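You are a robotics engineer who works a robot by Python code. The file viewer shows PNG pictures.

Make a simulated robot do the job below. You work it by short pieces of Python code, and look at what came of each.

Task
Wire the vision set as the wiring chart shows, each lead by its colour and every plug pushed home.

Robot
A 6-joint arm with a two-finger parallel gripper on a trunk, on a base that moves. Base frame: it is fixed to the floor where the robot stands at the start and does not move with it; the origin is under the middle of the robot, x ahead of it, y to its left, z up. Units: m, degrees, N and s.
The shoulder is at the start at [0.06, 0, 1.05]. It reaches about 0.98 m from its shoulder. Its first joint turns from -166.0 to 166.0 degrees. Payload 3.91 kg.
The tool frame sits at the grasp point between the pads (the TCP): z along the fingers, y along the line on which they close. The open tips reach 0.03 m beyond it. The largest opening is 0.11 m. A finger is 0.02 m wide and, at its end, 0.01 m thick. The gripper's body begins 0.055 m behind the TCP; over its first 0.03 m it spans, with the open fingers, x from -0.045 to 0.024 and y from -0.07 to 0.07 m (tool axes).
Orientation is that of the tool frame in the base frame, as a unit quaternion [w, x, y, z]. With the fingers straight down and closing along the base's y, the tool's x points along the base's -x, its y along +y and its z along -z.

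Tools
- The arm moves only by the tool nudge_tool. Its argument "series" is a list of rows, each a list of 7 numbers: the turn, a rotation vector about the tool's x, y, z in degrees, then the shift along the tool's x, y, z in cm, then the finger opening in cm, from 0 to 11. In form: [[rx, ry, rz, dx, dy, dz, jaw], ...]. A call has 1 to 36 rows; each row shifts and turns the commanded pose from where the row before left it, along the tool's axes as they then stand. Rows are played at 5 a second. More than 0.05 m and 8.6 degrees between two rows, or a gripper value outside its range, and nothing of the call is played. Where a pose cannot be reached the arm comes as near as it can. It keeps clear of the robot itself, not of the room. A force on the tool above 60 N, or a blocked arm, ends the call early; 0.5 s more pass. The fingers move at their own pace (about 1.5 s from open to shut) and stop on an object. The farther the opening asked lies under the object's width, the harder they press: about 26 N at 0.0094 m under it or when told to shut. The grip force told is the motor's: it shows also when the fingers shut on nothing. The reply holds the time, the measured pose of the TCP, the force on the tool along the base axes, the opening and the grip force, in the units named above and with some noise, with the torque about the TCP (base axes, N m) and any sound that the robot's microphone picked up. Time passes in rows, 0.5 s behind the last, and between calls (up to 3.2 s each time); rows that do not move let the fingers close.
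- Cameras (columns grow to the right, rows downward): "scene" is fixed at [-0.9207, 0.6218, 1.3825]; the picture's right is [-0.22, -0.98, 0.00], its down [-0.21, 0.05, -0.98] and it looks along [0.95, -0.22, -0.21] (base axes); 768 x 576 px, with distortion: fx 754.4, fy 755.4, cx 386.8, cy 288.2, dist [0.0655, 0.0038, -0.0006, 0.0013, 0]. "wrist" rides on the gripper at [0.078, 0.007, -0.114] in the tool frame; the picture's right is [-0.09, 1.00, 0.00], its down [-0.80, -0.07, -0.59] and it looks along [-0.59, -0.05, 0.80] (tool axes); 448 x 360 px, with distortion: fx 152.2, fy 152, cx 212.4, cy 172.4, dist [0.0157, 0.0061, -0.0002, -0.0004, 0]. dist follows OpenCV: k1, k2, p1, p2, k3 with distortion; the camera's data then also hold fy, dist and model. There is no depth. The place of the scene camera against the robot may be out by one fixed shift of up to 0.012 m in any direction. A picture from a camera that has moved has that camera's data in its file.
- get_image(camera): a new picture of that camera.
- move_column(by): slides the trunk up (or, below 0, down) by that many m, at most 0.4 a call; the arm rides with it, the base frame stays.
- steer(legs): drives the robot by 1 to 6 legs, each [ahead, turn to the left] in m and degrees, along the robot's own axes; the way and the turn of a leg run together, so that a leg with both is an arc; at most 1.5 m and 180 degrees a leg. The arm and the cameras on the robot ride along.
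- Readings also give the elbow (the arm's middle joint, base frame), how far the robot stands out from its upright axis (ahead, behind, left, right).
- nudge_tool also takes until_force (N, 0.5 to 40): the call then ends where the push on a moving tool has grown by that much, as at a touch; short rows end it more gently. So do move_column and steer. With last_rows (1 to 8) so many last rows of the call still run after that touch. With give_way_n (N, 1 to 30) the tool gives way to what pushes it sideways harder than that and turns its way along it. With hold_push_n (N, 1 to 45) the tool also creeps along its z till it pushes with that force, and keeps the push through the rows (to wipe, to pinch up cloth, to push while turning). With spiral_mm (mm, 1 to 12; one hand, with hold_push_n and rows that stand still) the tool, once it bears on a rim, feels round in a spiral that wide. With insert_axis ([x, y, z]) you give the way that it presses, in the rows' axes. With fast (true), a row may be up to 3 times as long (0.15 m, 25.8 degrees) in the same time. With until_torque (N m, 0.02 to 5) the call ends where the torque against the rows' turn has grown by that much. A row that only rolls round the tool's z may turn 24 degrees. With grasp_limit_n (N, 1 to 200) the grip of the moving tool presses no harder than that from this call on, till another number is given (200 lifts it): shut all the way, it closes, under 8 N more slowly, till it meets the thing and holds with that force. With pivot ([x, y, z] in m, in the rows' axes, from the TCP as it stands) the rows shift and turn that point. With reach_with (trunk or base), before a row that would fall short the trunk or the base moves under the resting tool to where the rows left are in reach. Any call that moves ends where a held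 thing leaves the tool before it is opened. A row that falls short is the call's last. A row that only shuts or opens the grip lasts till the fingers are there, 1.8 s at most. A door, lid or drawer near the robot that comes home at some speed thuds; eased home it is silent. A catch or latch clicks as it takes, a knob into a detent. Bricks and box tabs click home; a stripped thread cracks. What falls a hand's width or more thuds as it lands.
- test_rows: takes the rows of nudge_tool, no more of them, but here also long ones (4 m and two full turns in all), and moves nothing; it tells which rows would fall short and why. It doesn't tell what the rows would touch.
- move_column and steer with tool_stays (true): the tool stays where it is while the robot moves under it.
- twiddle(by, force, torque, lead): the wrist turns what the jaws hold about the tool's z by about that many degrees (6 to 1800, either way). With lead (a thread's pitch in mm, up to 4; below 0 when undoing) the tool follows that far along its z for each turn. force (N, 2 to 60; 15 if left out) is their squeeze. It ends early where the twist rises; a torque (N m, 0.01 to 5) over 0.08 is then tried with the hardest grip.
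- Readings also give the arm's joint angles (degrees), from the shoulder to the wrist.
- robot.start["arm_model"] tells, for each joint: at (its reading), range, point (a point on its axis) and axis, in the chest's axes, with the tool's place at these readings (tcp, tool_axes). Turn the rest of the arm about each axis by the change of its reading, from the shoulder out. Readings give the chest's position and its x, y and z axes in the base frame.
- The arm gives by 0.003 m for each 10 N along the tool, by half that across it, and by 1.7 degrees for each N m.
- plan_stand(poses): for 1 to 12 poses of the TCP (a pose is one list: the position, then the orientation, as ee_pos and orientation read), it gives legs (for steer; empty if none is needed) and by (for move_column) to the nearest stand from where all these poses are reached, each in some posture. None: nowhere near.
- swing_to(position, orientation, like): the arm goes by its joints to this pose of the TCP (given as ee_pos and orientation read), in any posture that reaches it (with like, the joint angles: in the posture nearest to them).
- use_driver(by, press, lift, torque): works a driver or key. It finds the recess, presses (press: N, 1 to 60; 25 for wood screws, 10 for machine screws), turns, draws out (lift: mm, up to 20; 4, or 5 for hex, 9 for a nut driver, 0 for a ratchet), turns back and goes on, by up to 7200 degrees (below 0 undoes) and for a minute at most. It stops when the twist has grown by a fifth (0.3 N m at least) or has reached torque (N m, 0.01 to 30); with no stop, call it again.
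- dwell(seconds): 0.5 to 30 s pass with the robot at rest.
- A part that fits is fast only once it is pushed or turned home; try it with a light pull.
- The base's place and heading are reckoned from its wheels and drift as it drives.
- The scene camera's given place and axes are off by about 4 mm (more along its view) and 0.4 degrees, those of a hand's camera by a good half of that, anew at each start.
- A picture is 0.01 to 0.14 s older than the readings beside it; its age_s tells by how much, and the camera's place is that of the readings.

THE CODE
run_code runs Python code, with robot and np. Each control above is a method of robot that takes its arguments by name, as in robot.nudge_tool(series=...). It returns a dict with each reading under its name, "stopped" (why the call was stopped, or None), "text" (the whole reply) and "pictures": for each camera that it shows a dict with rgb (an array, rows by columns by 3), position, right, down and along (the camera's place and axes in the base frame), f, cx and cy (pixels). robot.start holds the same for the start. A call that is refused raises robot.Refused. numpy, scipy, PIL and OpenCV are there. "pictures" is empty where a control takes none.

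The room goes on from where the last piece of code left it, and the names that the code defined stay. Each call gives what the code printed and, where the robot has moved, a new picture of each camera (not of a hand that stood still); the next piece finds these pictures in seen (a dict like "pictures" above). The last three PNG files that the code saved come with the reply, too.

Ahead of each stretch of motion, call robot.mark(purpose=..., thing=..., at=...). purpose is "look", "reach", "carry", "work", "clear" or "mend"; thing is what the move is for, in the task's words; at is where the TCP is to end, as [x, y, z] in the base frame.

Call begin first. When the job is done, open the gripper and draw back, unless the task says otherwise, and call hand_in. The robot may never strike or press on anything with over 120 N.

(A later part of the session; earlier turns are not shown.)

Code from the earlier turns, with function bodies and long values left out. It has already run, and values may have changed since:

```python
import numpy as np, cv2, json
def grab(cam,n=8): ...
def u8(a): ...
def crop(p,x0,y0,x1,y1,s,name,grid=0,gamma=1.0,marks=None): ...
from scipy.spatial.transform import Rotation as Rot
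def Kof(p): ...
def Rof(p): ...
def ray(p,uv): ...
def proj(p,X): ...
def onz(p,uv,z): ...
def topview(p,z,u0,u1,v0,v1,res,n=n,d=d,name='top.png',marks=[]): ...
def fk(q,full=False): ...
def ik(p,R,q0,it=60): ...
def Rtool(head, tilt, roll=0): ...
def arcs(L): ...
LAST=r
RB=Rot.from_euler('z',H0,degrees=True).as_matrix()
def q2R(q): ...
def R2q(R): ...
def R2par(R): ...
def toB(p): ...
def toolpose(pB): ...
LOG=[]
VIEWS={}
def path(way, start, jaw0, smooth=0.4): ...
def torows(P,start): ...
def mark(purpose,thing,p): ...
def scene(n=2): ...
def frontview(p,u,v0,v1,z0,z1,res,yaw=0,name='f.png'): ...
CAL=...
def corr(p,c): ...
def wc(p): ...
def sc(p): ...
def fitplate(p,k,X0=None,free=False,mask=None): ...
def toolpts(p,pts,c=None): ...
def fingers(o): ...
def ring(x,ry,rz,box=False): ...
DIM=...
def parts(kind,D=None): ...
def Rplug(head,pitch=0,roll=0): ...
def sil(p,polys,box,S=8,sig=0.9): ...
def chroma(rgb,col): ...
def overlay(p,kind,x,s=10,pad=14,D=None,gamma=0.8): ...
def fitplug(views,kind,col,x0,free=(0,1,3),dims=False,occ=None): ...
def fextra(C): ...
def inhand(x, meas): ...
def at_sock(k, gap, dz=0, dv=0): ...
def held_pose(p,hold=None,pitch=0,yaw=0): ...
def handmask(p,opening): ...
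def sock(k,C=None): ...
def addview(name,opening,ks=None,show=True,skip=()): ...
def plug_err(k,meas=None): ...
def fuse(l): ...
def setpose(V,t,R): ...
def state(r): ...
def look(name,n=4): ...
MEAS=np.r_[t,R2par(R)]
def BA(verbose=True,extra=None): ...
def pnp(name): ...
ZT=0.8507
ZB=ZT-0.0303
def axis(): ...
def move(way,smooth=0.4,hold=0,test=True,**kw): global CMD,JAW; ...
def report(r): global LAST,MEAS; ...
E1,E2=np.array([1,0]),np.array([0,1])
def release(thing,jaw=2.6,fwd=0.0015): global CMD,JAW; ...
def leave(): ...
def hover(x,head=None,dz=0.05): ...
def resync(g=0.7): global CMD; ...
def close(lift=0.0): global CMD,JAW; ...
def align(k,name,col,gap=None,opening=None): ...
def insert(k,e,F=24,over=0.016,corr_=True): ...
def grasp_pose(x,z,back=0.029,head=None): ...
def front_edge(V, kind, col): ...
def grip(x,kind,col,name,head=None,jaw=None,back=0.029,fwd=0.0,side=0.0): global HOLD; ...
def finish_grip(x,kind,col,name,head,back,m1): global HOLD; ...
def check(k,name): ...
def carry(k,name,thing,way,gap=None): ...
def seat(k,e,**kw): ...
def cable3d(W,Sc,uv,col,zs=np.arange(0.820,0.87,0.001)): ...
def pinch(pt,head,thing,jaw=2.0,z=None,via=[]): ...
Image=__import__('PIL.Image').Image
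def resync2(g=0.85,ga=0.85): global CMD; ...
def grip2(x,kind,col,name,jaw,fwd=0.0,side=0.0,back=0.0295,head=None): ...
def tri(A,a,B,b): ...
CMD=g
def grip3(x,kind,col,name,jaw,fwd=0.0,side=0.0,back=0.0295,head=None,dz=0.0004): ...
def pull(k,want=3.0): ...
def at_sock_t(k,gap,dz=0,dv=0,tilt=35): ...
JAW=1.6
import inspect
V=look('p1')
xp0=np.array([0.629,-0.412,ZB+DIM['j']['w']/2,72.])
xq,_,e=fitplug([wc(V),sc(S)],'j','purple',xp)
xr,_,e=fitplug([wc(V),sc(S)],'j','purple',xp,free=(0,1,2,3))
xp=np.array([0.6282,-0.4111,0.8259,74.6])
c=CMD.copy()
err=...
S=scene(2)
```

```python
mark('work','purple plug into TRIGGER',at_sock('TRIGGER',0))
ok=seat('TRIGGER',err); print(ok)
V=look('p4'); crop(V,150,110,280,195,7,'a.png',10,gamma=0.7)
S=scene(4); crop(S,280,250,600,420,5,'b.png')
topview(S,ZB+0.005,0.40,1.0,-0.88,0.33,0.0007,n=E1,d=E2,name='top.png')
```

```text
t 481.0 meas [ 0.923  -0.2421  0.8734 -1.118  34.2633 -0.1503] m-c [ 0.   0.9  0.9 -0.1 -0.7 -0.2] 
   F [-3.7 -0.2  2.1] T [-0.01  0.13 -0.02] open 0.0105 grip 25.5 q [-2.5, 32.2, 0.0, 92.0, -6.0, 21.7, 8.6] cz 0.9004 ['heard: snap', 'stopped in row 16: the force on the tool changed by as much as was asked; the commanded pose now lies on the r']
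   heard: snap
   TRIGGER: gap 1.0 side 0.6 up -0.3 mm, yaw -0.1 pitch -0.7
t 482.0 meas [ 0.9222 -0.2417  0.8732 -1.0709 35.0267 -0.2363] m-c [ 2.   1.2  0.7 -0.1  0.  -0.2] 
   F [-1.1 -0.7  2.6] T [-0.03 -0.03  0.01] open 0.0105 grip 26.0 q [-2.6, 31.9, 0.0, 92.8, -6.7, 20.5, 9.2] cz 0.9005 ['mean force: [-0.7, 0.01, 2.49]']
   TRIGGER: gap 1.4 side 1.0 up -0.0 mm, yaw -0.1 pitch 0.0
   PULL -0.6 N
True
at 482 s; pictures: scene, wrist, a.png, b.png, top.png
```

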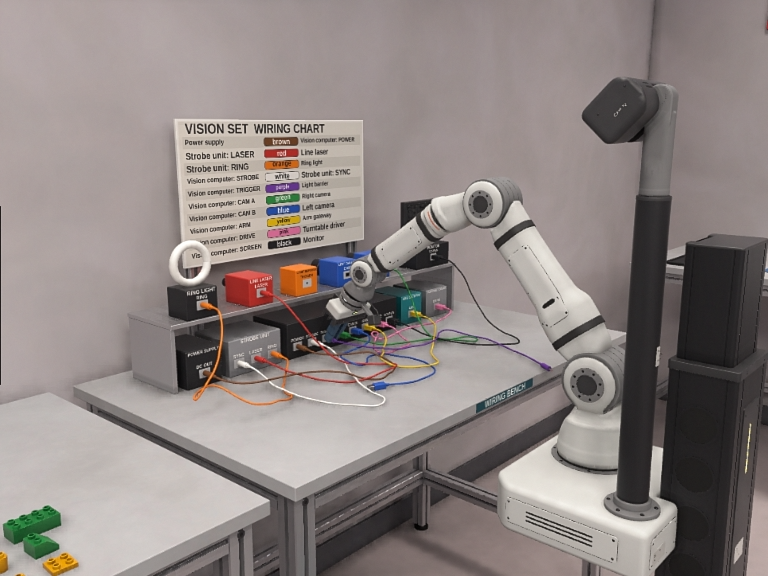

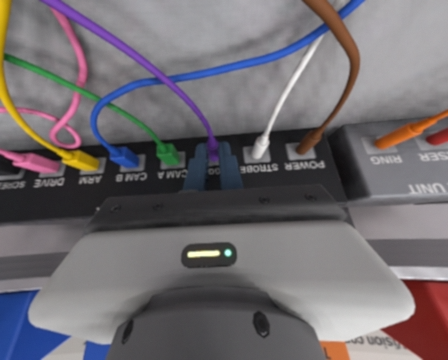

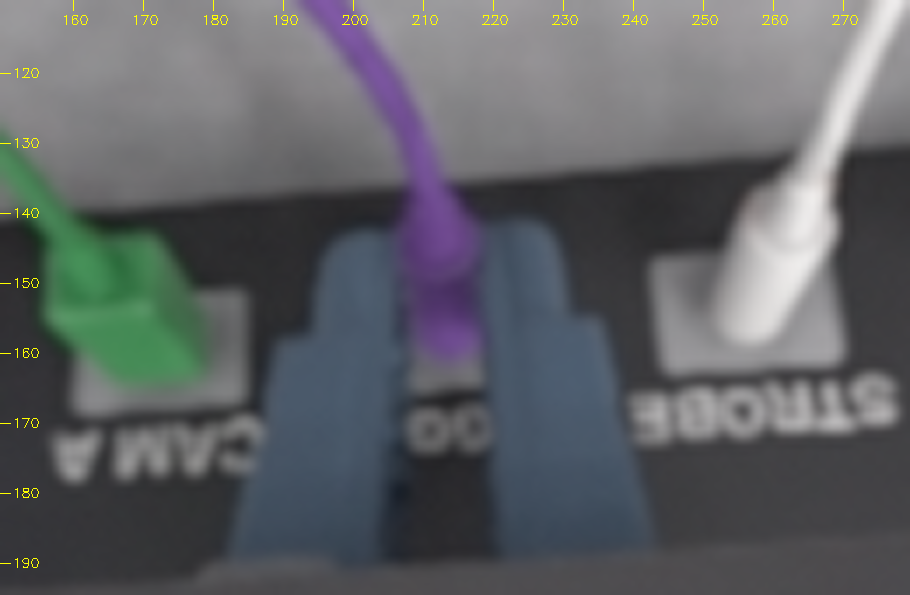

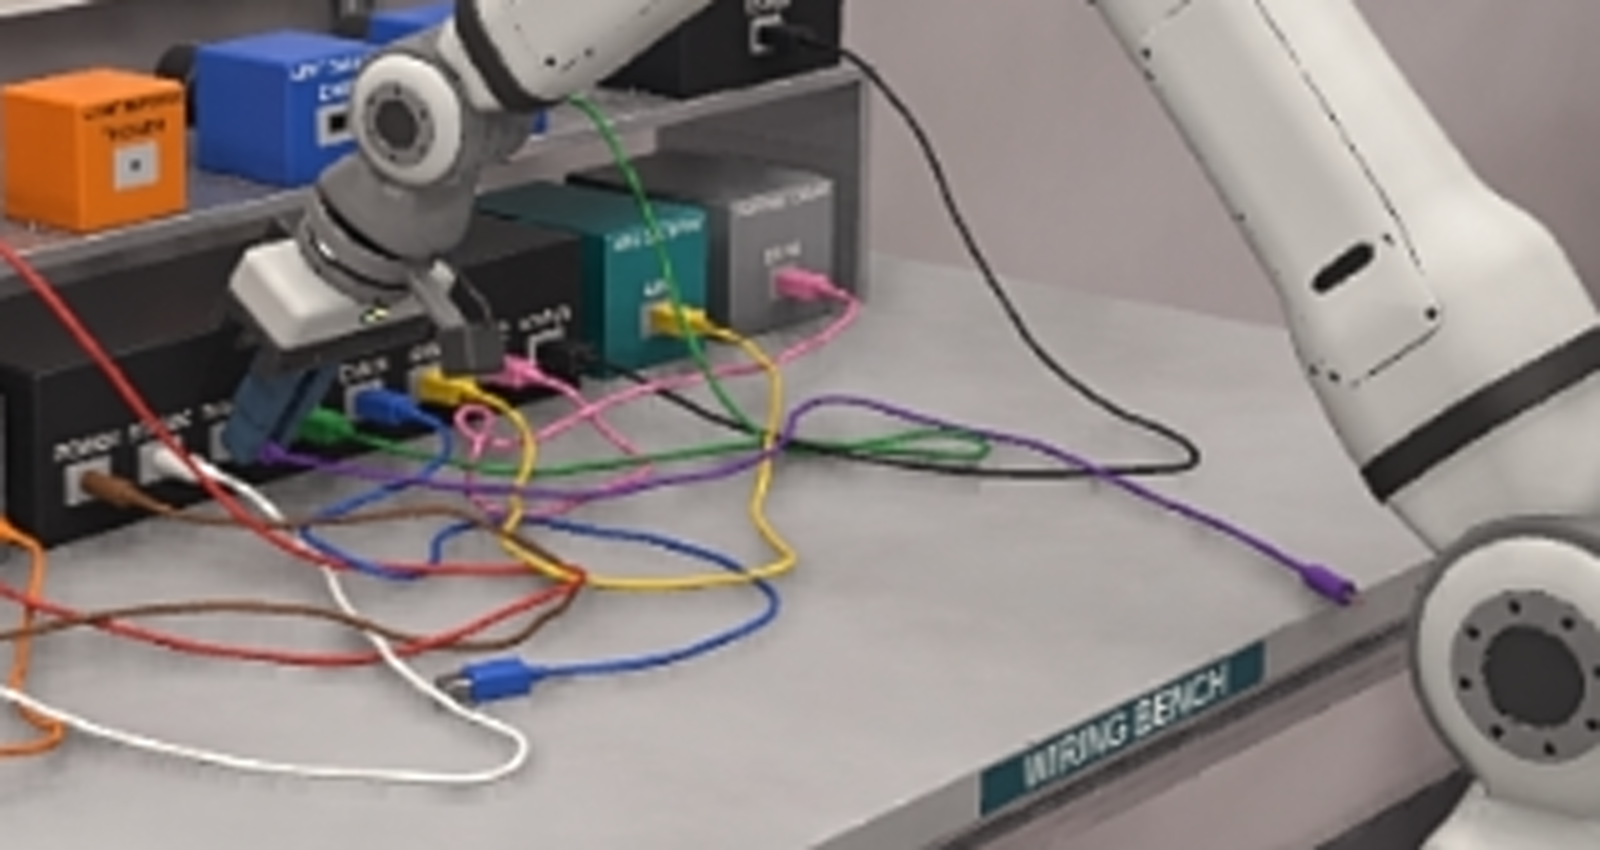

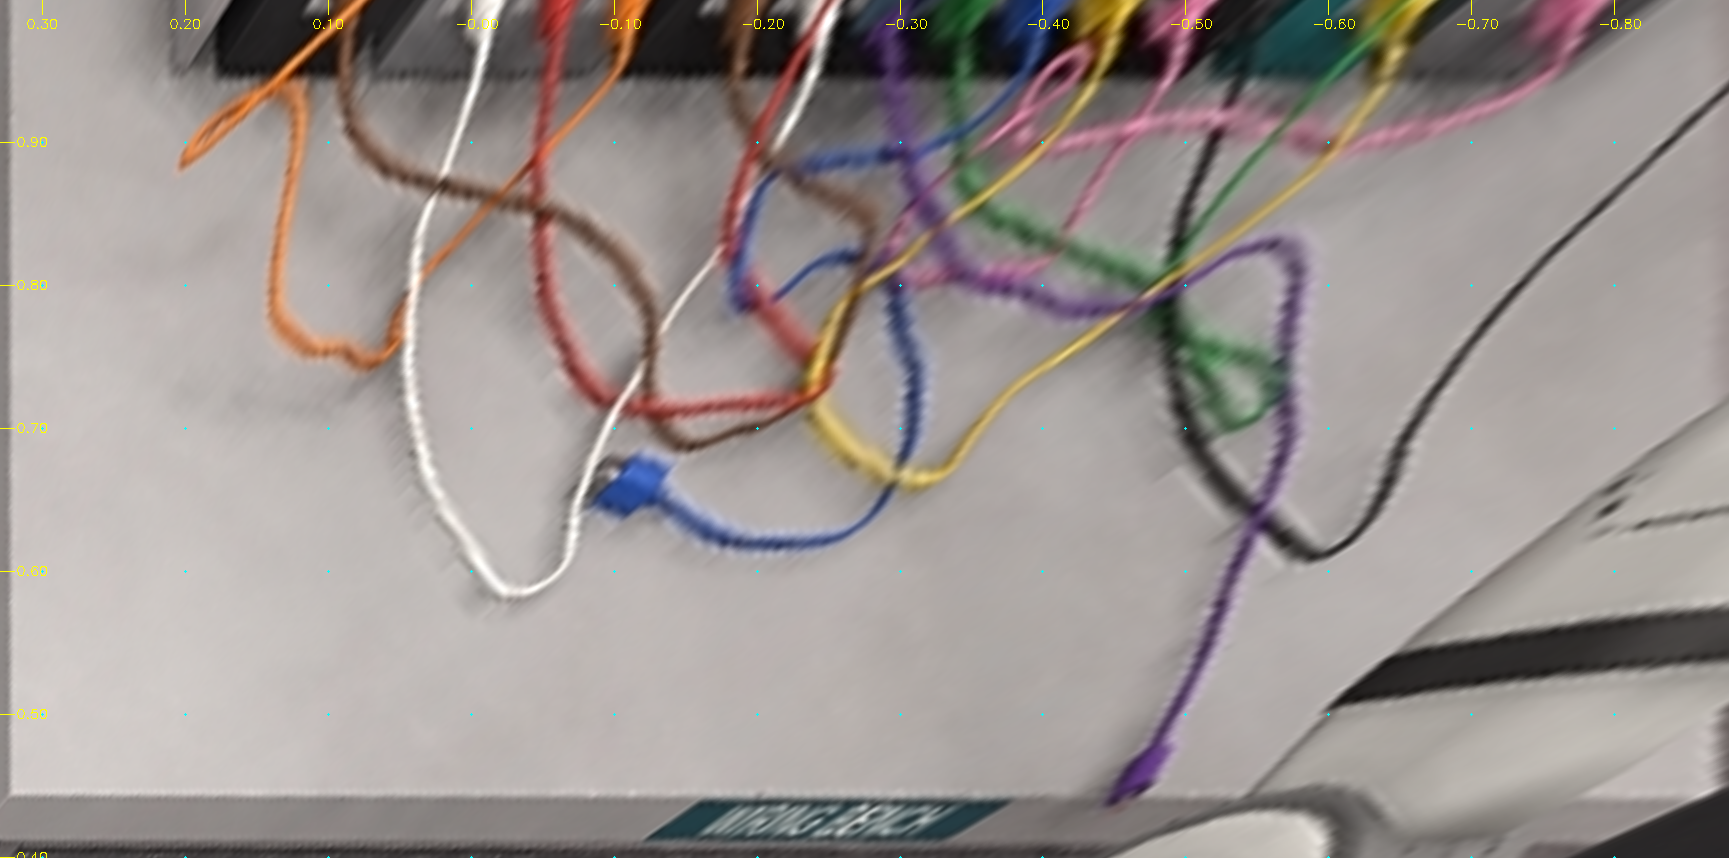

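```python
f=pull('TRIGGER',want=4.0)
V=look('p5'); crop(V,150,110,280,195,7,'a.png',10,gamma=0.7)
```

```text
t 482.9 meas [ 0.922  -0.2424  0.873  -1.0175 35.6313 -0.2147] m-c [ 3.9  0.5  0.5 -0.   0.6 -0.2] 
   F [ 6.4 -0.8  3.3] T [-0.06 -0.18 -0.02] open 0.0105 grip 26.1 q [-2.6, 31.7, 0.0, 93.3, -7.1, 19.6, 9.6] cz 0.9005 ['mean force: [5.01, 3.63, 3.33]']
   TRIGGER: gap 1.4 side 0.3 up 0.0 mm, yaw -0.0 pitch 0.6
   PULL 6.2 N
at 483 s; pictures: scene, wrist, a.png
```

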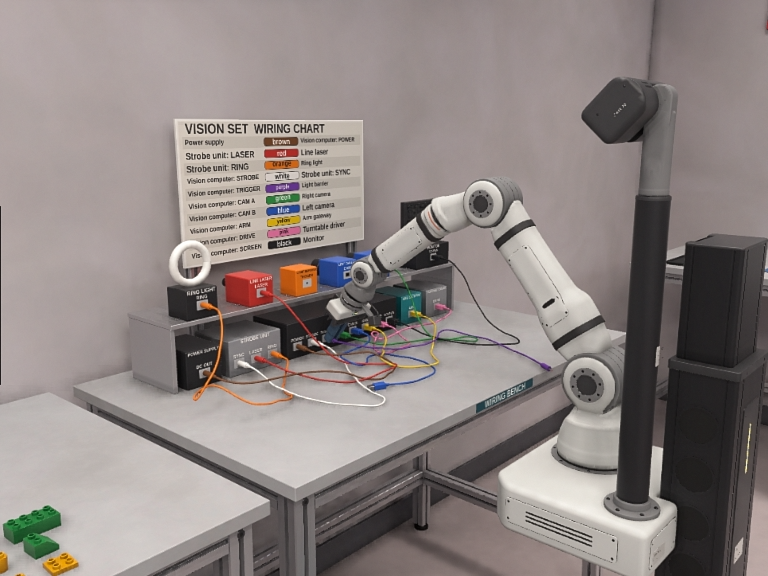

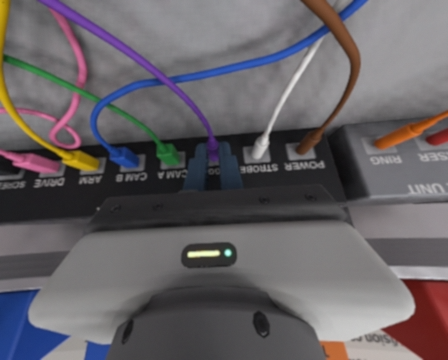

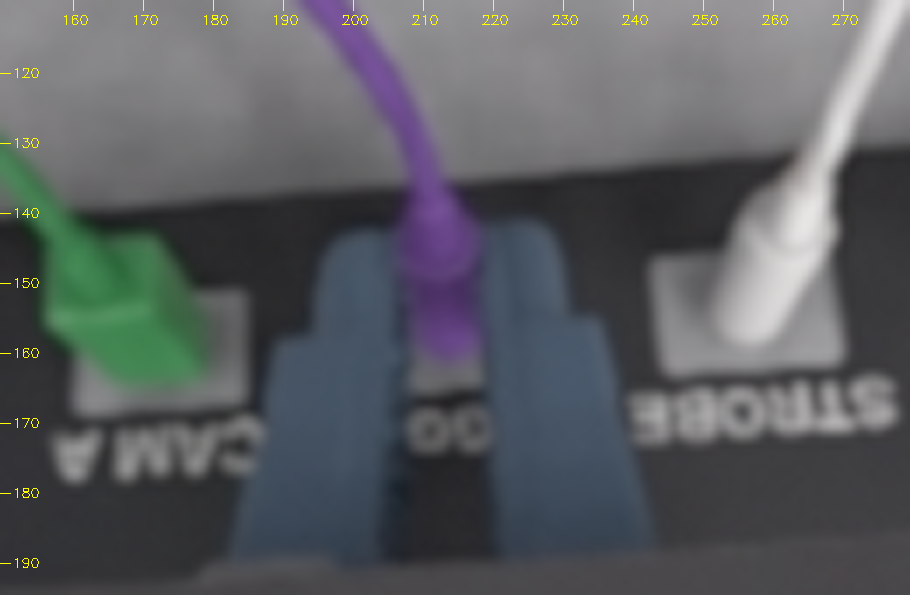

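```python
S=scene(6)
x0=np.array([0.448,-0.458,0.8259,150.])
xs,_,e=fitplug([sc(S)],'j','purple',x0); print(xs,e)
xs,_,e=fitplug([sc(S)],'j','purple',xs); print(xs,e)
Image.fromarray(overlay(sc(S),'j',xs)).save('a.png')
crop(S,510,340,580,385,16,'b.png')
print(RB); print({k:v for k,v in LAST.items() if k not in ('pictures',)})
print(robot.start['arm_model'])
```

```text
[  0.4414  -0.4515   0.8259 150.0327   0.       0.    ] 0.03943407210313712
[  0.4413  -0.4515   0.8259 150.1775   0.       0.    ] 0.03735351677318663
[[ 0.8115 -0.5843  0.    ]
 [ 0.5843  0.8115  0.    ]
 [ 0.      0.      1.    ]]
{'stopped': None, 'text': "time_s: 482.9\nee_pos: [0.8905, 0.3421, 0.8729]\norientation: [0.293, -0.285, 0.908, 0.09]\nwrist_force: [5.7, 3.1, 3.3]\nmean force: [5.01, 3.63, 3.33]\nft_torque: [0.06, -0.18, -0.02]\nopening: 0.0105\ngripper_force: 26.1\njoint angles: [-2.6, 31.7, 0.0, 93.3, -7.1, 19.6, 9.6]\nelbow: [0.5368, 0.0728, 1.2212]\njoints allow a turn about the tool's z of: [160.0, -180.0]\ntrunk travel left (down, up): [-0.326, 0.284]\nrobot x, y, heading: [0.2967, -0.1139, 35.6]\nstands out: [0.772, 0.26, 0.263, 0.263]\nchest position: [0.2998, -0.1117, 0.9005]\nchest axes: [[0.8105, 0.5858, -0.0004], [-0.5858, 0.8105, 0.0], [0.0003, 0.0002, 1.0]]", 'time_s': 482.9, 'ee_pos': [0.8905, 0.3421, 0.8729], 'orientation': [0.293, -0.285, 0.908, 0.09], 'wrist_force': [5.7, 3.1, 3.3], 'mean force': [5.01, 3.63, 3.33], 'ft_torque': [0.06, -0.18, -0.02], 'opening': 0.0105, 'gripper_force': 26.1, 'joint angles': [-2.6, 31.7, 0.0, 93.3, -7.1, 19.6, 9.6], 'elbow': [0.5368, 0.0728, 1.2212], "joints allow a turn about the tool's z of": [160.0, -180.0], 'trunk travel left (down, up)': [-0.326, 0.284], 'robot x, y, heading': [0.2967, -0.1139, 35.6], 'stands out': [0.772, 0.26, 0.263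, 0.263], 'chest position': [0.2998, -0.1117, 0.9005], 'chest axes': [[0.8105, 0.5858, -0.0004], [-0.5858, 0.8105, 0.0], [0.0003, 0.0002, 1.0]]}
{'at': [-12.73, -10.62, 0.0, 112.8, 0.0, 77.83, 12.73], 'range': [[-164.0, 164.0], [-84.0, 118.0], [0.0, 0.0], [2.0, 147.0], [-164.0, 164.0], [-115.0, 115.0], [-172.0, 172.0]], 'point': [[0.06, 0.0, -0.1598], [0.06, 0.0, 0.0002], [0.0384, -0.0049, 0.1181], [0.0243, -0.0081, 0.4003], [0.145, 0.0192, 0.4123], [0.3849, 0.0733, 0.3592], [0.3848, 0.0733, 0.2892]], 'axis': [[0.0, 0.0, -1.0], [-0.2203, 0.9754, 0.0], [0.0, 0.0, 0.0], [-0.2203, 0.9754, 0.0], [0.9535, 0.2154, -0.2108], [-0.2203, 0.9754, 0.0], [0.0, 0.0, -1.0]], 'slides': [False, False, False, False, False, False, False], 'tcp': [0.3848, 0.0733, 0.1542], 'tool_axes': [[-1.0, 0.0, 0.0], [0.0, 1.0, 0.0], [0.0, 0.0, -1.0]]}
at 483 s; pictures: a.png, b.png
```

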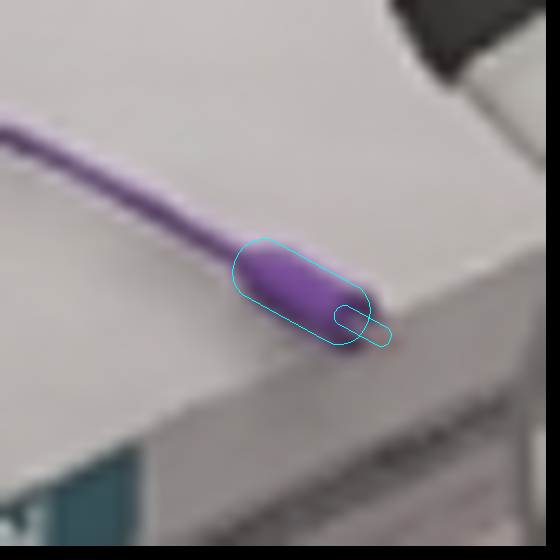

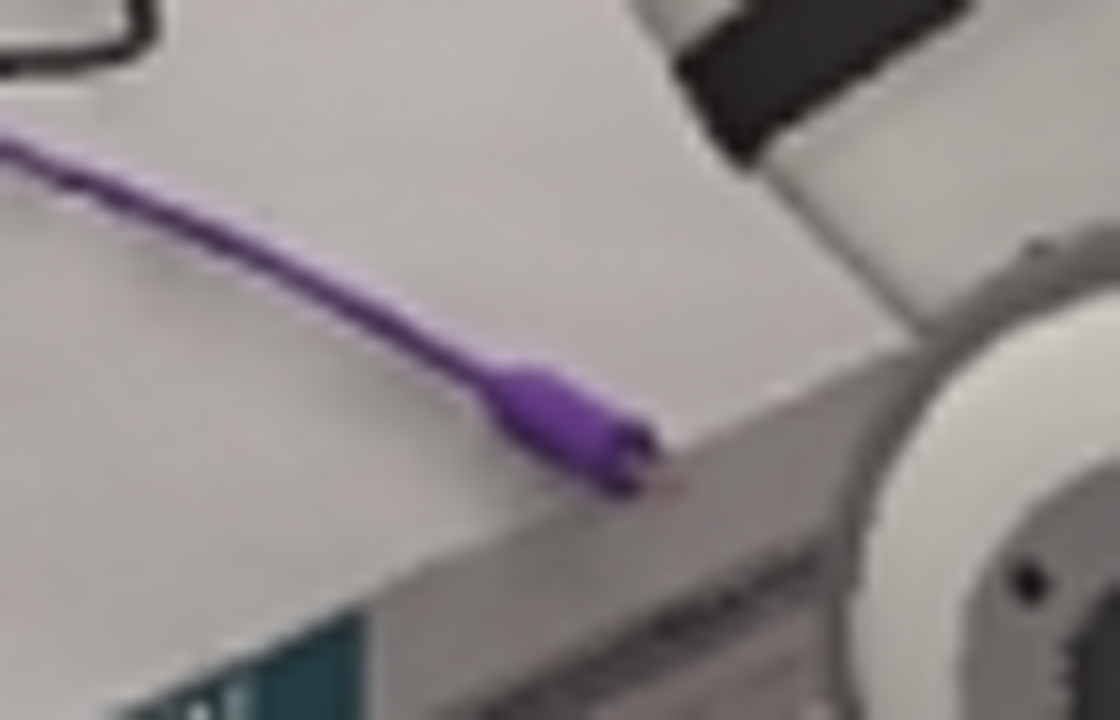

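```python
from scipy.optimize import least_squares
AM=robot.start['arm_model']
def fk(q):
    T=np.eye(4)
    for a0,p,ax,qq in zip(AM['at'],AM['point'],AM['axis'],q):
        ax=np.array(ax,float)
        if not ax.any(): continue
        R=Rot.from_rotvec(ax/np.linalg.norm(ax)*np.radians(qq-a0)).as_matrix(); M=np.eye(4);M[:3,:3]=R;M[:3,3]=np.array(p)-R@np.array(p); T=T@M
    C=np.array(LAST['chest axes']).T; c=np.array(LAST['chest position'])
    p=C@(T[:3,:3]@np.array(AM['tcp'])+T[:3,3])+c; R=C@T[:3,:3]@np.array(AM['tool_axes']).T
    return RB.T@p,RB.T@R
q0=np.array(LAST['joint angles']); p,R=fk(q0); print(p,MEAS,np.degrees(Rot.from_matrix(R.T@Rtool(*MEAS[3:])).magnitude()))
def ik(x,q):
    def f(y):
        p,R=fk(np.insert(y,2,0)); return np.r_[(p-x[:3])*10,Rot.from_matrix(R.T@Rtool(*x[3:6])).as_rotvec()]
    s=least_squares(f,np.delete(q,2)); return np.insert(s.x,2,0)
g=grasp_pose(np.array([0.440,-0.451,0.826,150]),ZT,0.0295); print(g)
for sgn,hs in ((1,[60,90,110,120,130,140,150]),(-1,[-60,-100,-140,-170,-190,-200,-210])):
    q=ik(np.array([0.6,-0.4,0.95,0,35,0]),np.array([20,5,0,120,0,30,0.]))
    q=ik(np.array([0.56,-0.42,0.92,sgn*30,35,0]),q)
    for h in hs:
        x=g.copy(); x[3]=h; q=ik(x,q); print(h,np.round(q,1))
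```

```text
[ 0.9238 -0.2419  0.8729] [ 0.922  -0.2424  0.873  -1.0175 35.6313 -0.2147] 0.0520207233033223
[  0.4655  -0.4657   0.8507 150.      35.       0.    ]
60 [  60.9    8.     0.   135.    34.1   61.5 -144. ]
90 [  54.5   13.1    0.   127.7   20.8   70.1 -157. ]
110 [  49.3   15.3    0.   124.4   12.2   73.8 -166.2]
120 [  46.6   16.     0.   123.4    8.    75.  -171. ]
130 [  43.8   16.4    0.   122.8    3.7   75.7 -175.8]
140 [  41.1   16.5    0.   122.6   -0.5   75.9 -180.6]
150 [  38.3   16.3    0.   122.9   -4.8   75.6 -185.5]
-60 [ 30.3 -12.4   0.  157.2 -77.3  17.  101.9]
-100 [ 18.8  -2.4   0.  147.9 -55.3  43.6 125.6]
-140 [ 21.5   7.4   0.  135.8 -35.3  60.5 142.9]
-170 [ 27.7  12.8   0.  128.2 -21.9  69.5 155.8]
-190 [ 32.8  15.1   0.  124.8 -13.3  73.4 164.9]
-200 [ 35.5  15.8   0.  123.6  -9.1  74.8 169.7]
-210 [ 38.3  16.3   0.  122.9  -4.8  75.6 174.5]
at 483 s; pictures: none, as the robot has not moved
```

```python
xs=np.array([0.440,-0.451,0.8259,-210.])
h=grasp_pose(xs,ZT+0.05,0.0295,head=-200.)
way=lambda:[leave(),(np.array([0.80,-0.255,0.965,-22,35,0]),2.4,0.14),(np.array([0.64,-0.37,0.985,-100,35,0]),2.4,0.14),(np.array([0.52,-0.445,0.95,-168,35,0]),2.4,0.12),(h,2.4,0.08)]
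P=path(way(),CMD,2.4); q=np.array(LAST['joint angles'])
for x in P[::3]:
    q=ik(x,q); print(np.round(x[:4],3),np.round(q))
rows=torows(P,CMD); print(len(rows))
Pt=P[::2]; Pt=np.r_[Pt,P[-1:],[np.r_[h+[0,0,-0.05,0,0,0],2.4]]]; print(robot.test_rows(series=torows(Pt,CMD))['text'])
```

```text
[ 0.915 -0.243  0.877 -0.976] [-2. 30.  0. 95. -6. 20.  8.]
[ 0.881 -0.244  0.92  -3.184] [-3. 23.  0. 99. -9. 23. 14.]
[  0.812  -0.254   0.958 -19.488] [ -6.  13.   0. 107. -29.  31.  47.]
[  0.761  -0.283   0.97  -40.779] [ -8.   9.   0. 111. -40.  42.  74.]
[  0.716  -0.315   0.976 -63.007] [ -7.   7.   0. 112. -41.  55.  93.]
[  0.67   -0.348   0.981 -85.236] [ -5.   6.   0. 112. -39.  67. 107.]
[   0.627   -0.378    0.981 -107.464] [  0.   6.   0. 112. -34.  76. 120.]
[   0.588   -0.403    0.97  -129.693] [  6.   7.   0. 113. -29.  82. 133.]
[   0.548   -0.427    0.958 -151.921] [ 14.   8.   0. 114. -23.  86. 145.]
[   0.511   -0.448    0.941 -173.49 ] [ 24.   9.   0. 116. -17.  87. 156.]
[   0.477   -0.46     0.911 -193.375] [ 32.  10.   0. 120. -11.  84. 166.]
33
every row is in reach
at 483 s; pictures: scene, wrist
```

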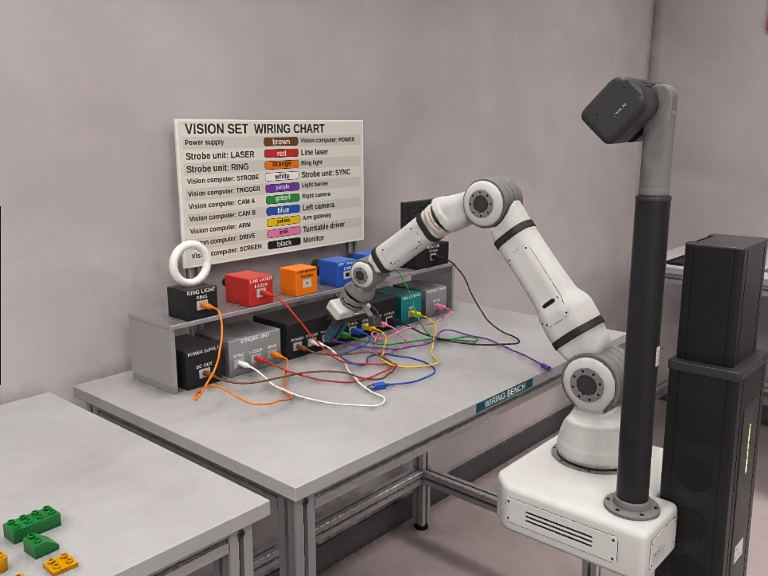

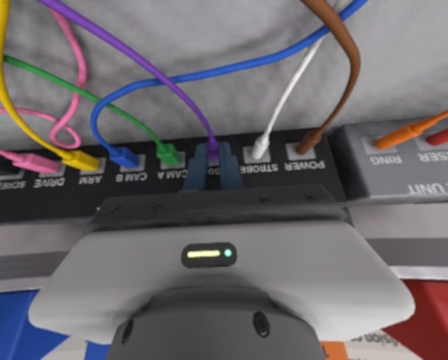

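```python
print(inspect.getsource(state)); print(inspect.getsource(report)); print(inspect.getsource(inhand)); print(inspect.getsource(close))
release('purple plug',2.4,fwd=0.003); resync2(0.6,0.3)
mark('reach','purple plug',h)
r=move(way())
V=look('p6'); S=scene(4)
```

```text
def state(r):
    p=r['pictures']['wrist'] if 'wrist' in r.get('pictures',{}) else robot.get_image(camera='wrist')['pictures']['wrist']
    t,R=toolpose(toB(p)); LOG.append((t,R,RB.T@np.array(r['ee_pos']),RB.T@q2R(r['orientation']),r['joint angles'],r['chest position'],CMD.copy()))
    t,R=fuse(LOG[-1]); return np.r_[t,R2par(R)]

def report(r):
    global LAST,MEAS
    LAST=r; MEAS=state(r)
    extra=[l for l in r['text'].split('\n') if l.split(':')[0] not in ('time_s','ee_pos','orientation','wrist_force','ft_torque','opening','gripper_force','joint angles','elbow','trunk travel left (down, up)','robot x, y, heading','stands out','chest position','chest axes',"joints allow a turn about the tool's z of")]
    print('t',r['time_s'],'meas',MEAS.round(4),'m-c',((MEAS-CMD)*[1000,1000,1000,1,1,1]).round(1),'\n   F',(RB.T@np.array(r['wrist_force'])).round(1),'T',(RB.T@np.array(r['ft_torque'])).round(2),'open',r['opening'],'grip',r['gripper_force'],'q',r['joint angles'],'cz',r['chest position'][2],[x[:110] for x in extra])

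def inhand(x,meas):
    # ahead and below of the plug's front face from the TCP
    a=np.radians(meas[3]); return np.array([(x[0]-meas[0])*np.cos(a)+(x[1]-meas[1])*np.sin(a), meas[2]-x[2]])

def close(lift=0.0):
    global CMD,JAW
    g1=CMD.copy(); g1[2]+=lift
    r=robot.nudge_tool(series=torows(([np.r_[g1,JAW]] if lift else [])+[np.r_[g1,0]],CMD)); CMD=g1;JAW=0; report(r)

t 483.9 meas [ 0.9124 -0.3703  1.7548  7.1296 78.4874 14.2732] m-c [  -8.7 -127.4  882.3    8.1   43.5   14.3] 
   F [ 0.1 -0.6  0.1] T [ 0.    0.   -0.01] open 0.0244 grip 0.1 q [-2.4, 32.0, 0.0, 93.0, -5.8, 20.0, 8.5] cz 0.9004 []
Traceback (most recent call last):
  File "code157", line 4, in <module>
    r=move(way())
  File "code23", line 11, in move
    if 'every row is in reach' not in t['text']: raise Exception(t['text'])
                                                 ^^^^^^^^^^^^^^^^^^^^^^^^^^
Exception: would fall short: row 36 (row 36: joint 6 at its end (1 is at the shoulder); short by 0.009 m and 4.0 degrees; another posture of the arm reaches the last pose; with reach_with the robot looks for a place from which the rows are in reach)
at 484 s; pictures: scene, wrist
```

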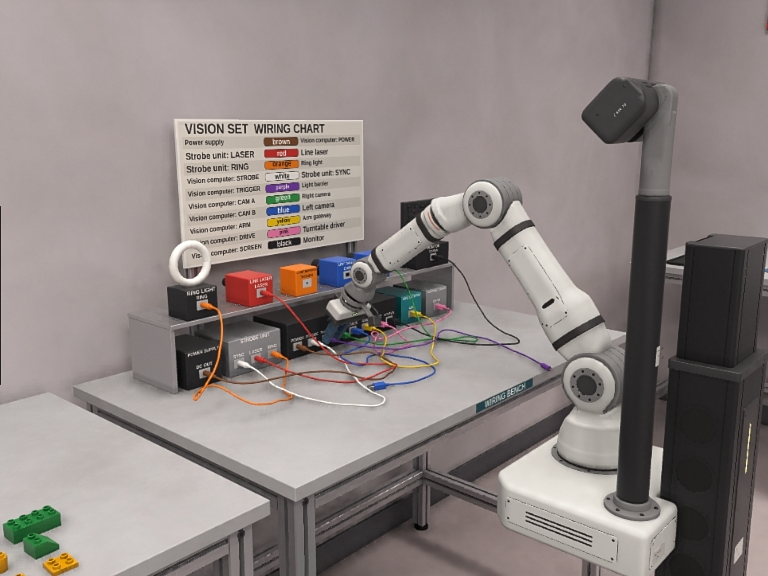

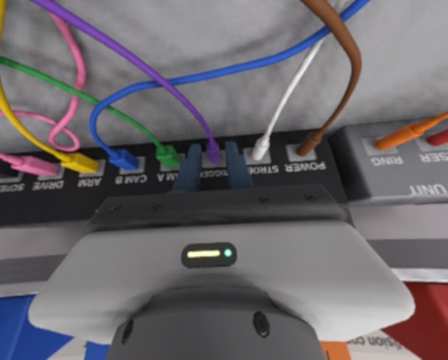

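```python
import linecache
src=''.join(linecache.cache['code6'][2])
exec(src[src.index('def fk'):src.index('def Rtool')],globals())
CMD=LOG[-1][6].copy()
_state0=state
def state(r):
    m=_state0(r); m[3]=CMD[3]+(m[3]-CMD[3]+180)%360-180; return m
t_,R_=fuse(LOG[-1]); MEAS=np.r_[t_,R2par(R_)]; print(CMD,MEAS,JAW)
```

```text
[ 0.9211 -0.2429  0.8725 -0.9758 35.      0.    ] [ 0.9223 -0.2426  0.8712 -1.119  35.0929  0.1358] 2.4
at 484 s; pictures: none, as the robot has not moved
```

```python
resync2(0.6,0.3); print(CMD,h)
assert np.linalg.norm(CMD[:3]-[0.922,-0.243,0.872])<0.003
mark('reach','purple plug',h)
r=move(way())
V=look('p6'); S=scene(4)
xw,_,e=fitplug([wc(V)],'j','purple',xs); xw,_,e=fitplug([wc(V)],'j','purple',xw); print(xw,e)
xq,_,e=fitplug([wc(V),sc(S)],'j','purple',xw,free=(0,1,2,3)); print(xq,e)
Image.fromarray(np.hstack([overlay(wc(V),'j',xw),overlay(sc(S),'j',xw)])).save('a.png')
```

```text
[ 0.9218 -0.2428  0.8717 -1.0188 35.0279  0.0407] [   0.4663   -0.4641    0.9007 -200.       35.        0.    ]
t 490.9 meas [   0.4679   -0.4651    0.9015 -199.962    34.9348   -0.1516] m-c [ 1.5 -1.   0.8  0.  -0.1 -0.2] 
   F [ 0.1  0.5 -0.3] T [-0.01  0.03  0.01] open 0.0244 grip 0.0 q [35.1, 11.2, 0.0, 120.2, -8.5, 82.7, 168.5] cz 0.9004 []
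[   0.4436   -0.4556    0.8259 -209.0066    0.        0.    ] 0.03305593620876046
[   0.4434   -0.4555    0.825  -209.0574    0.        0.    ] 0.03974510221454847
at 491 s; pictures: scene, wrist, a.png
```

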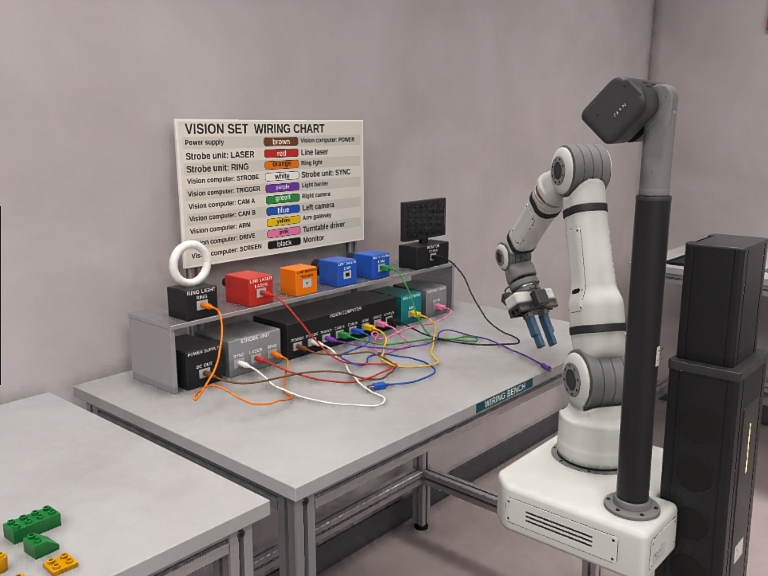

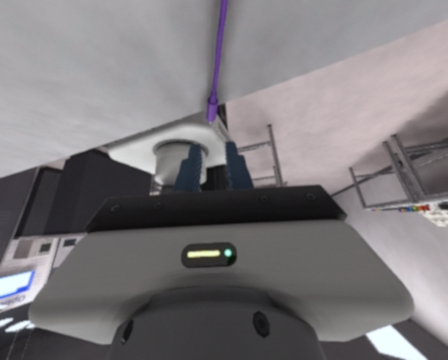

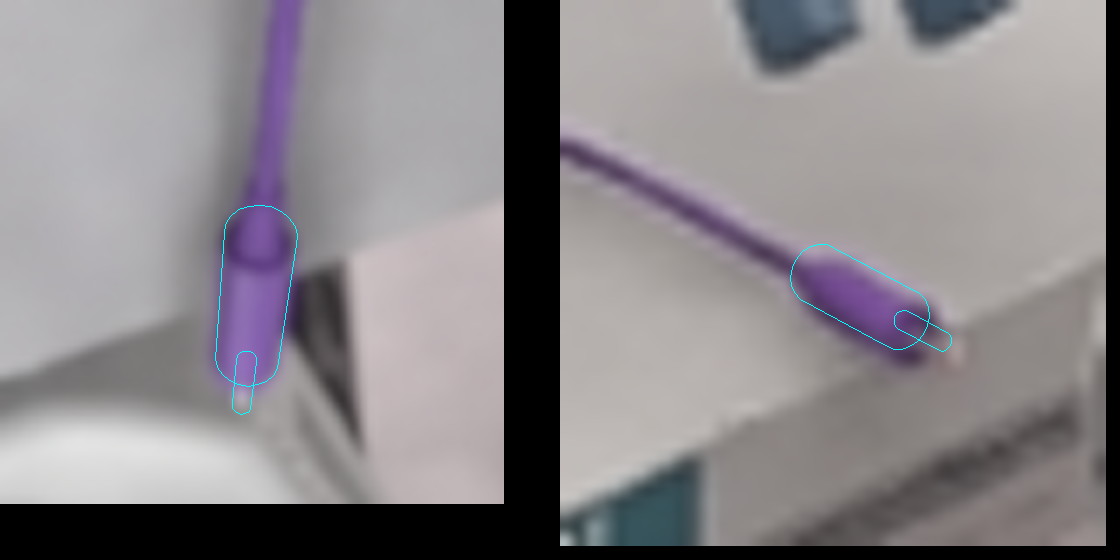

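```python
xs=np.array([0.4432,-0.4553,0.8259,-209.0])
resync2(0.85,0.8)
grip3(xs,'j','purple','p7',2.4,head=-201.,dz=-0.0003)
```

```text
t 492.7 meas [   0.4702   -0.4682    0.8499 -200.8814   35.1997    0.3006] m-c [ 0.6  0.1 -0.5  0.1  0.2  0.3] 
   F [ 0.4 -1.   0.3] T [-0.01 -0.01  0.03] open 0.0244 grip 0.1 q [35.3, 16.8, 0.0, 122.4, -8.7, 75.3, 170.6] cz 0.9004 []
t 493.9 meas [   0.4703   -0.4682    0.8499 -200.8864   35.2439    0.2909] m-c [ 0.7  0.1 -0.5  0.1  0.2  0.3] 
   F [ 0.2 -0.5  1.7] T [-0.    0.03  0.02] open 0.0108 grip 26.0 q [35.3, 16.8, 0.0, 122.4, -8.7, 75.3, 170.6] cz 0.9004 ['mean force: [0.08, 0.02, 0.58]']
HOLD [0.0295 0.0242]
at 494 s; pictures: scene, wrist, a.png
```

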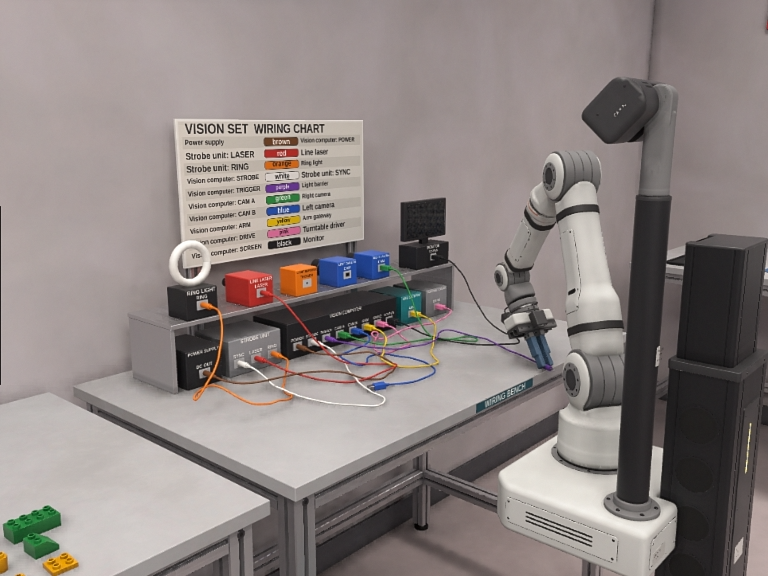

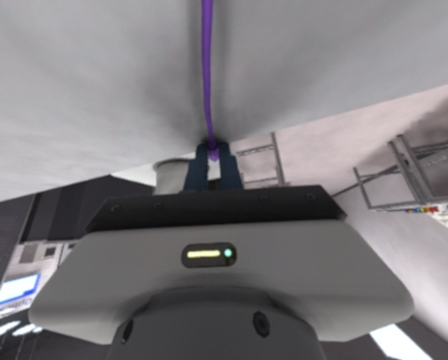

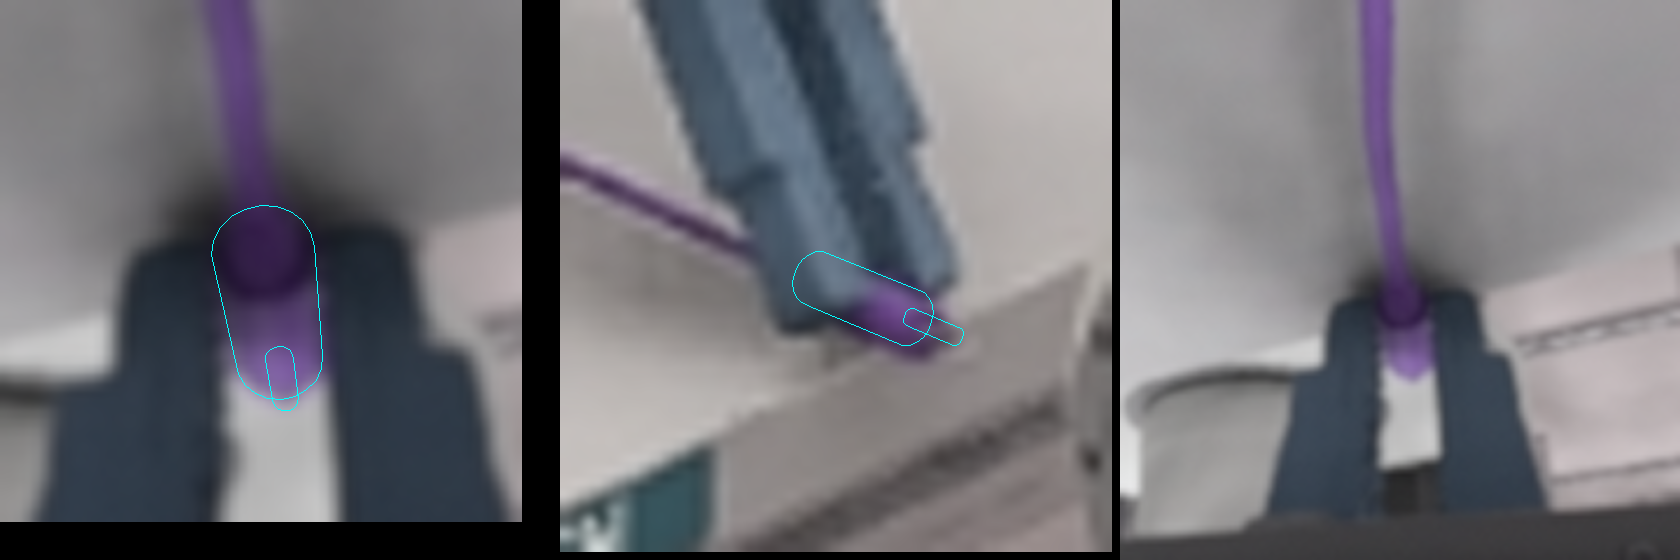

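```python
HOLD=np.array([0.0305,0.0243])
mark('carry','purple plug to the light barrier',at_sock('BARRIER',0.02))
c=CMD.copy()
r=move([(c+[0.004,0,0.02,2,0,0],0,0.04),(np.array([0.505,-0.455,0.97,-172,35,0]),0,0.085),(np.array([0.575,-0.41,1.11,-112,35,0]),0,0.1),(np.array([0.67,-0.325,1.14,-58,35,0]),0,0.1),(np.array([0.78,-0.225,1.08,-12,35,0]),0,0.1)])
V=look('p8'); S=scene(2); crop(S,230,200,550,420,5,'b.png'); crop(V,150,110,280,195,7,'a.png',10,gamma=0.7)
```

```text
t 501.4 meas [  0.7809  -0.2233   1.0771 -12.1719  35.0807  -0.4706] m-c [ 0.9  1.7 -2.9 -0.2  0.1 -0.5] 
   F [ 1.1  0.9 -0.4] T [-0.   -0.02 -0.02] open 0.0108 grip 25.6 q [-8.9, 4.3, 0.0, 99.6, -17.7, 44.5, 30.2] cz 0.9004 []
at 502 s; pictures: scene, wrist, b.png, a.png
```

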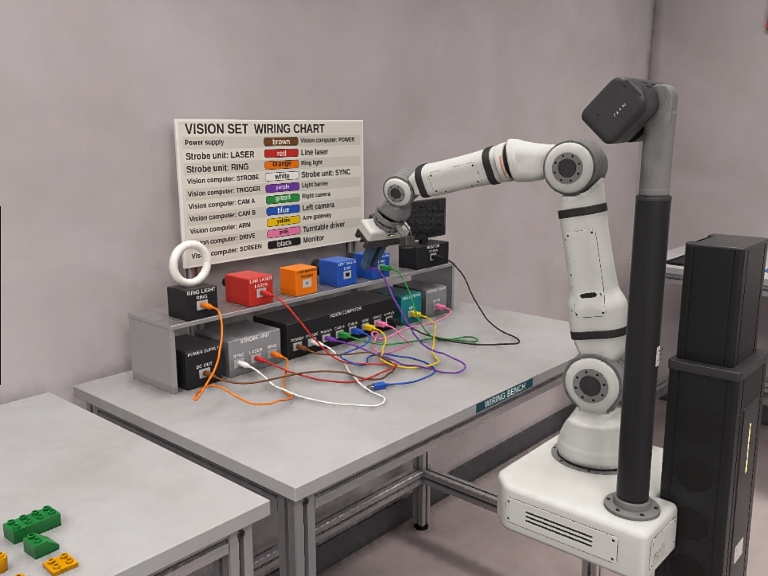

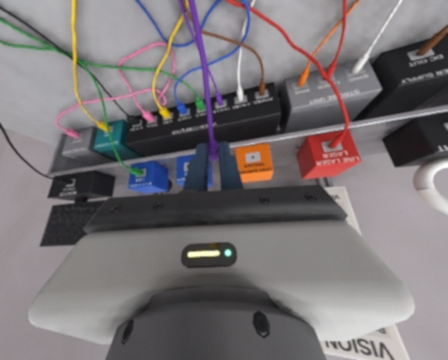

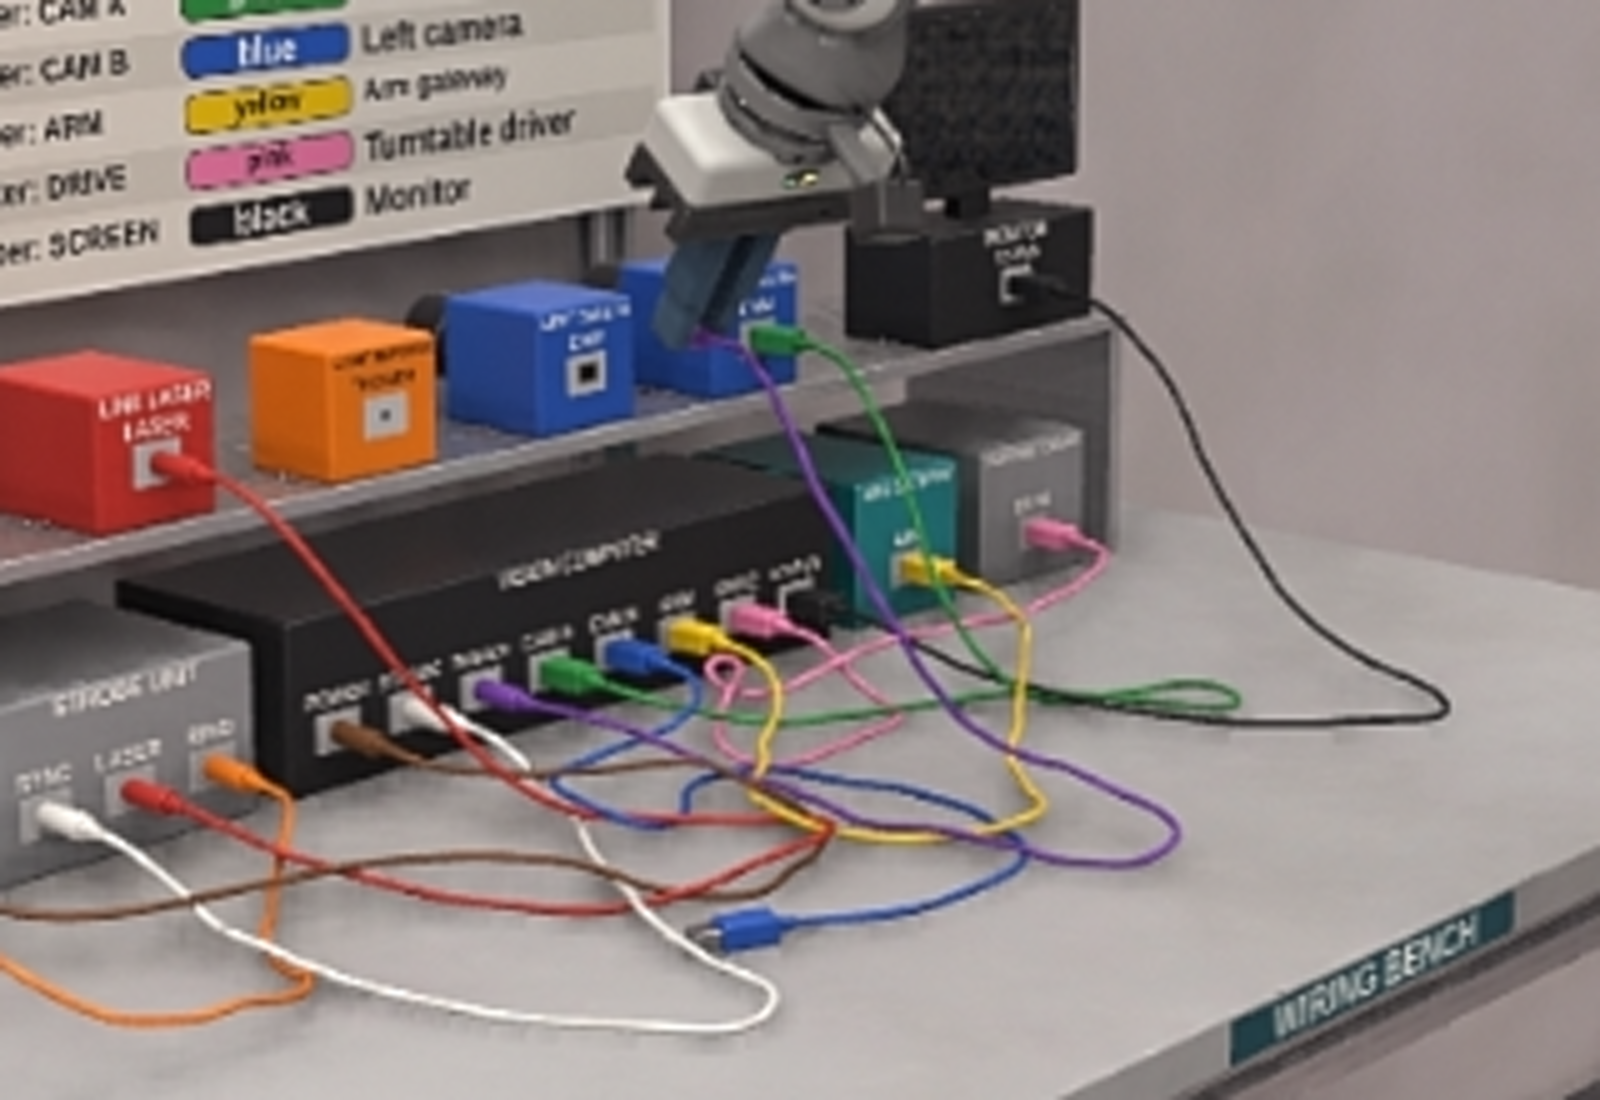

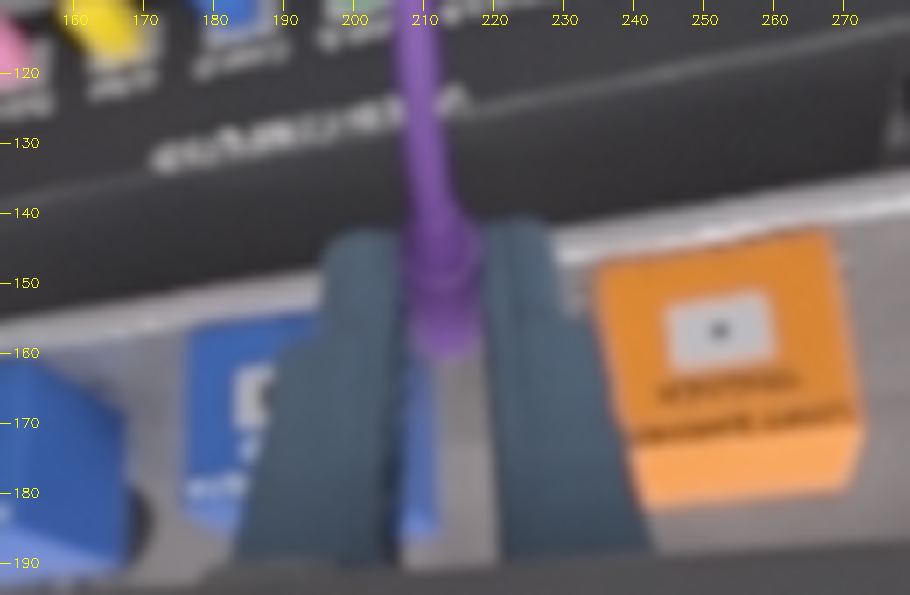

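```python
err=carry('BARRIER','p9','purple plug to the light barrier',[(np.array([0.86,-0.188,1.04,CAL['yaw'],35,0]),0,0.09)])
Image.fromarray(np.hstack([crop(VIEWS[n],195,130,232,172,14,None,5,gamma=0.6) for n in ('p3','p9')])).save('b.png')
```

```text
t 504.3 meas [ 0.9086 -0.1836  1.0223 -0.8512 34.9458 -0.2978] m-c [ 0.5  1.1 -1.3  0.1 -0.1 -0.3] 
   F [ 0.1 -0.2  0.2] T [-0.04  0.    0.  ] open 0.0108 grip 26.0 q [-8.6, 23.6, 0.0, 81.8, -8.8, 40.3, 14.4] cz 0.9004 []
LCAM(0.5,0.5|3)
   BARRIER: gap 17.6 side 1.0 up -1.4 mm, yaw 0.1 pitch -0.1
   pnp 1 [-0.28 -0.19 -0.28  0.01  0.01 -0.02]
   BARRIER: gap 17.8 side 0.8 up -1.6 mm, yaw 0.1 pitch -0.1
at 504 s; pictures: scene, wrist, a.png, b.png
```

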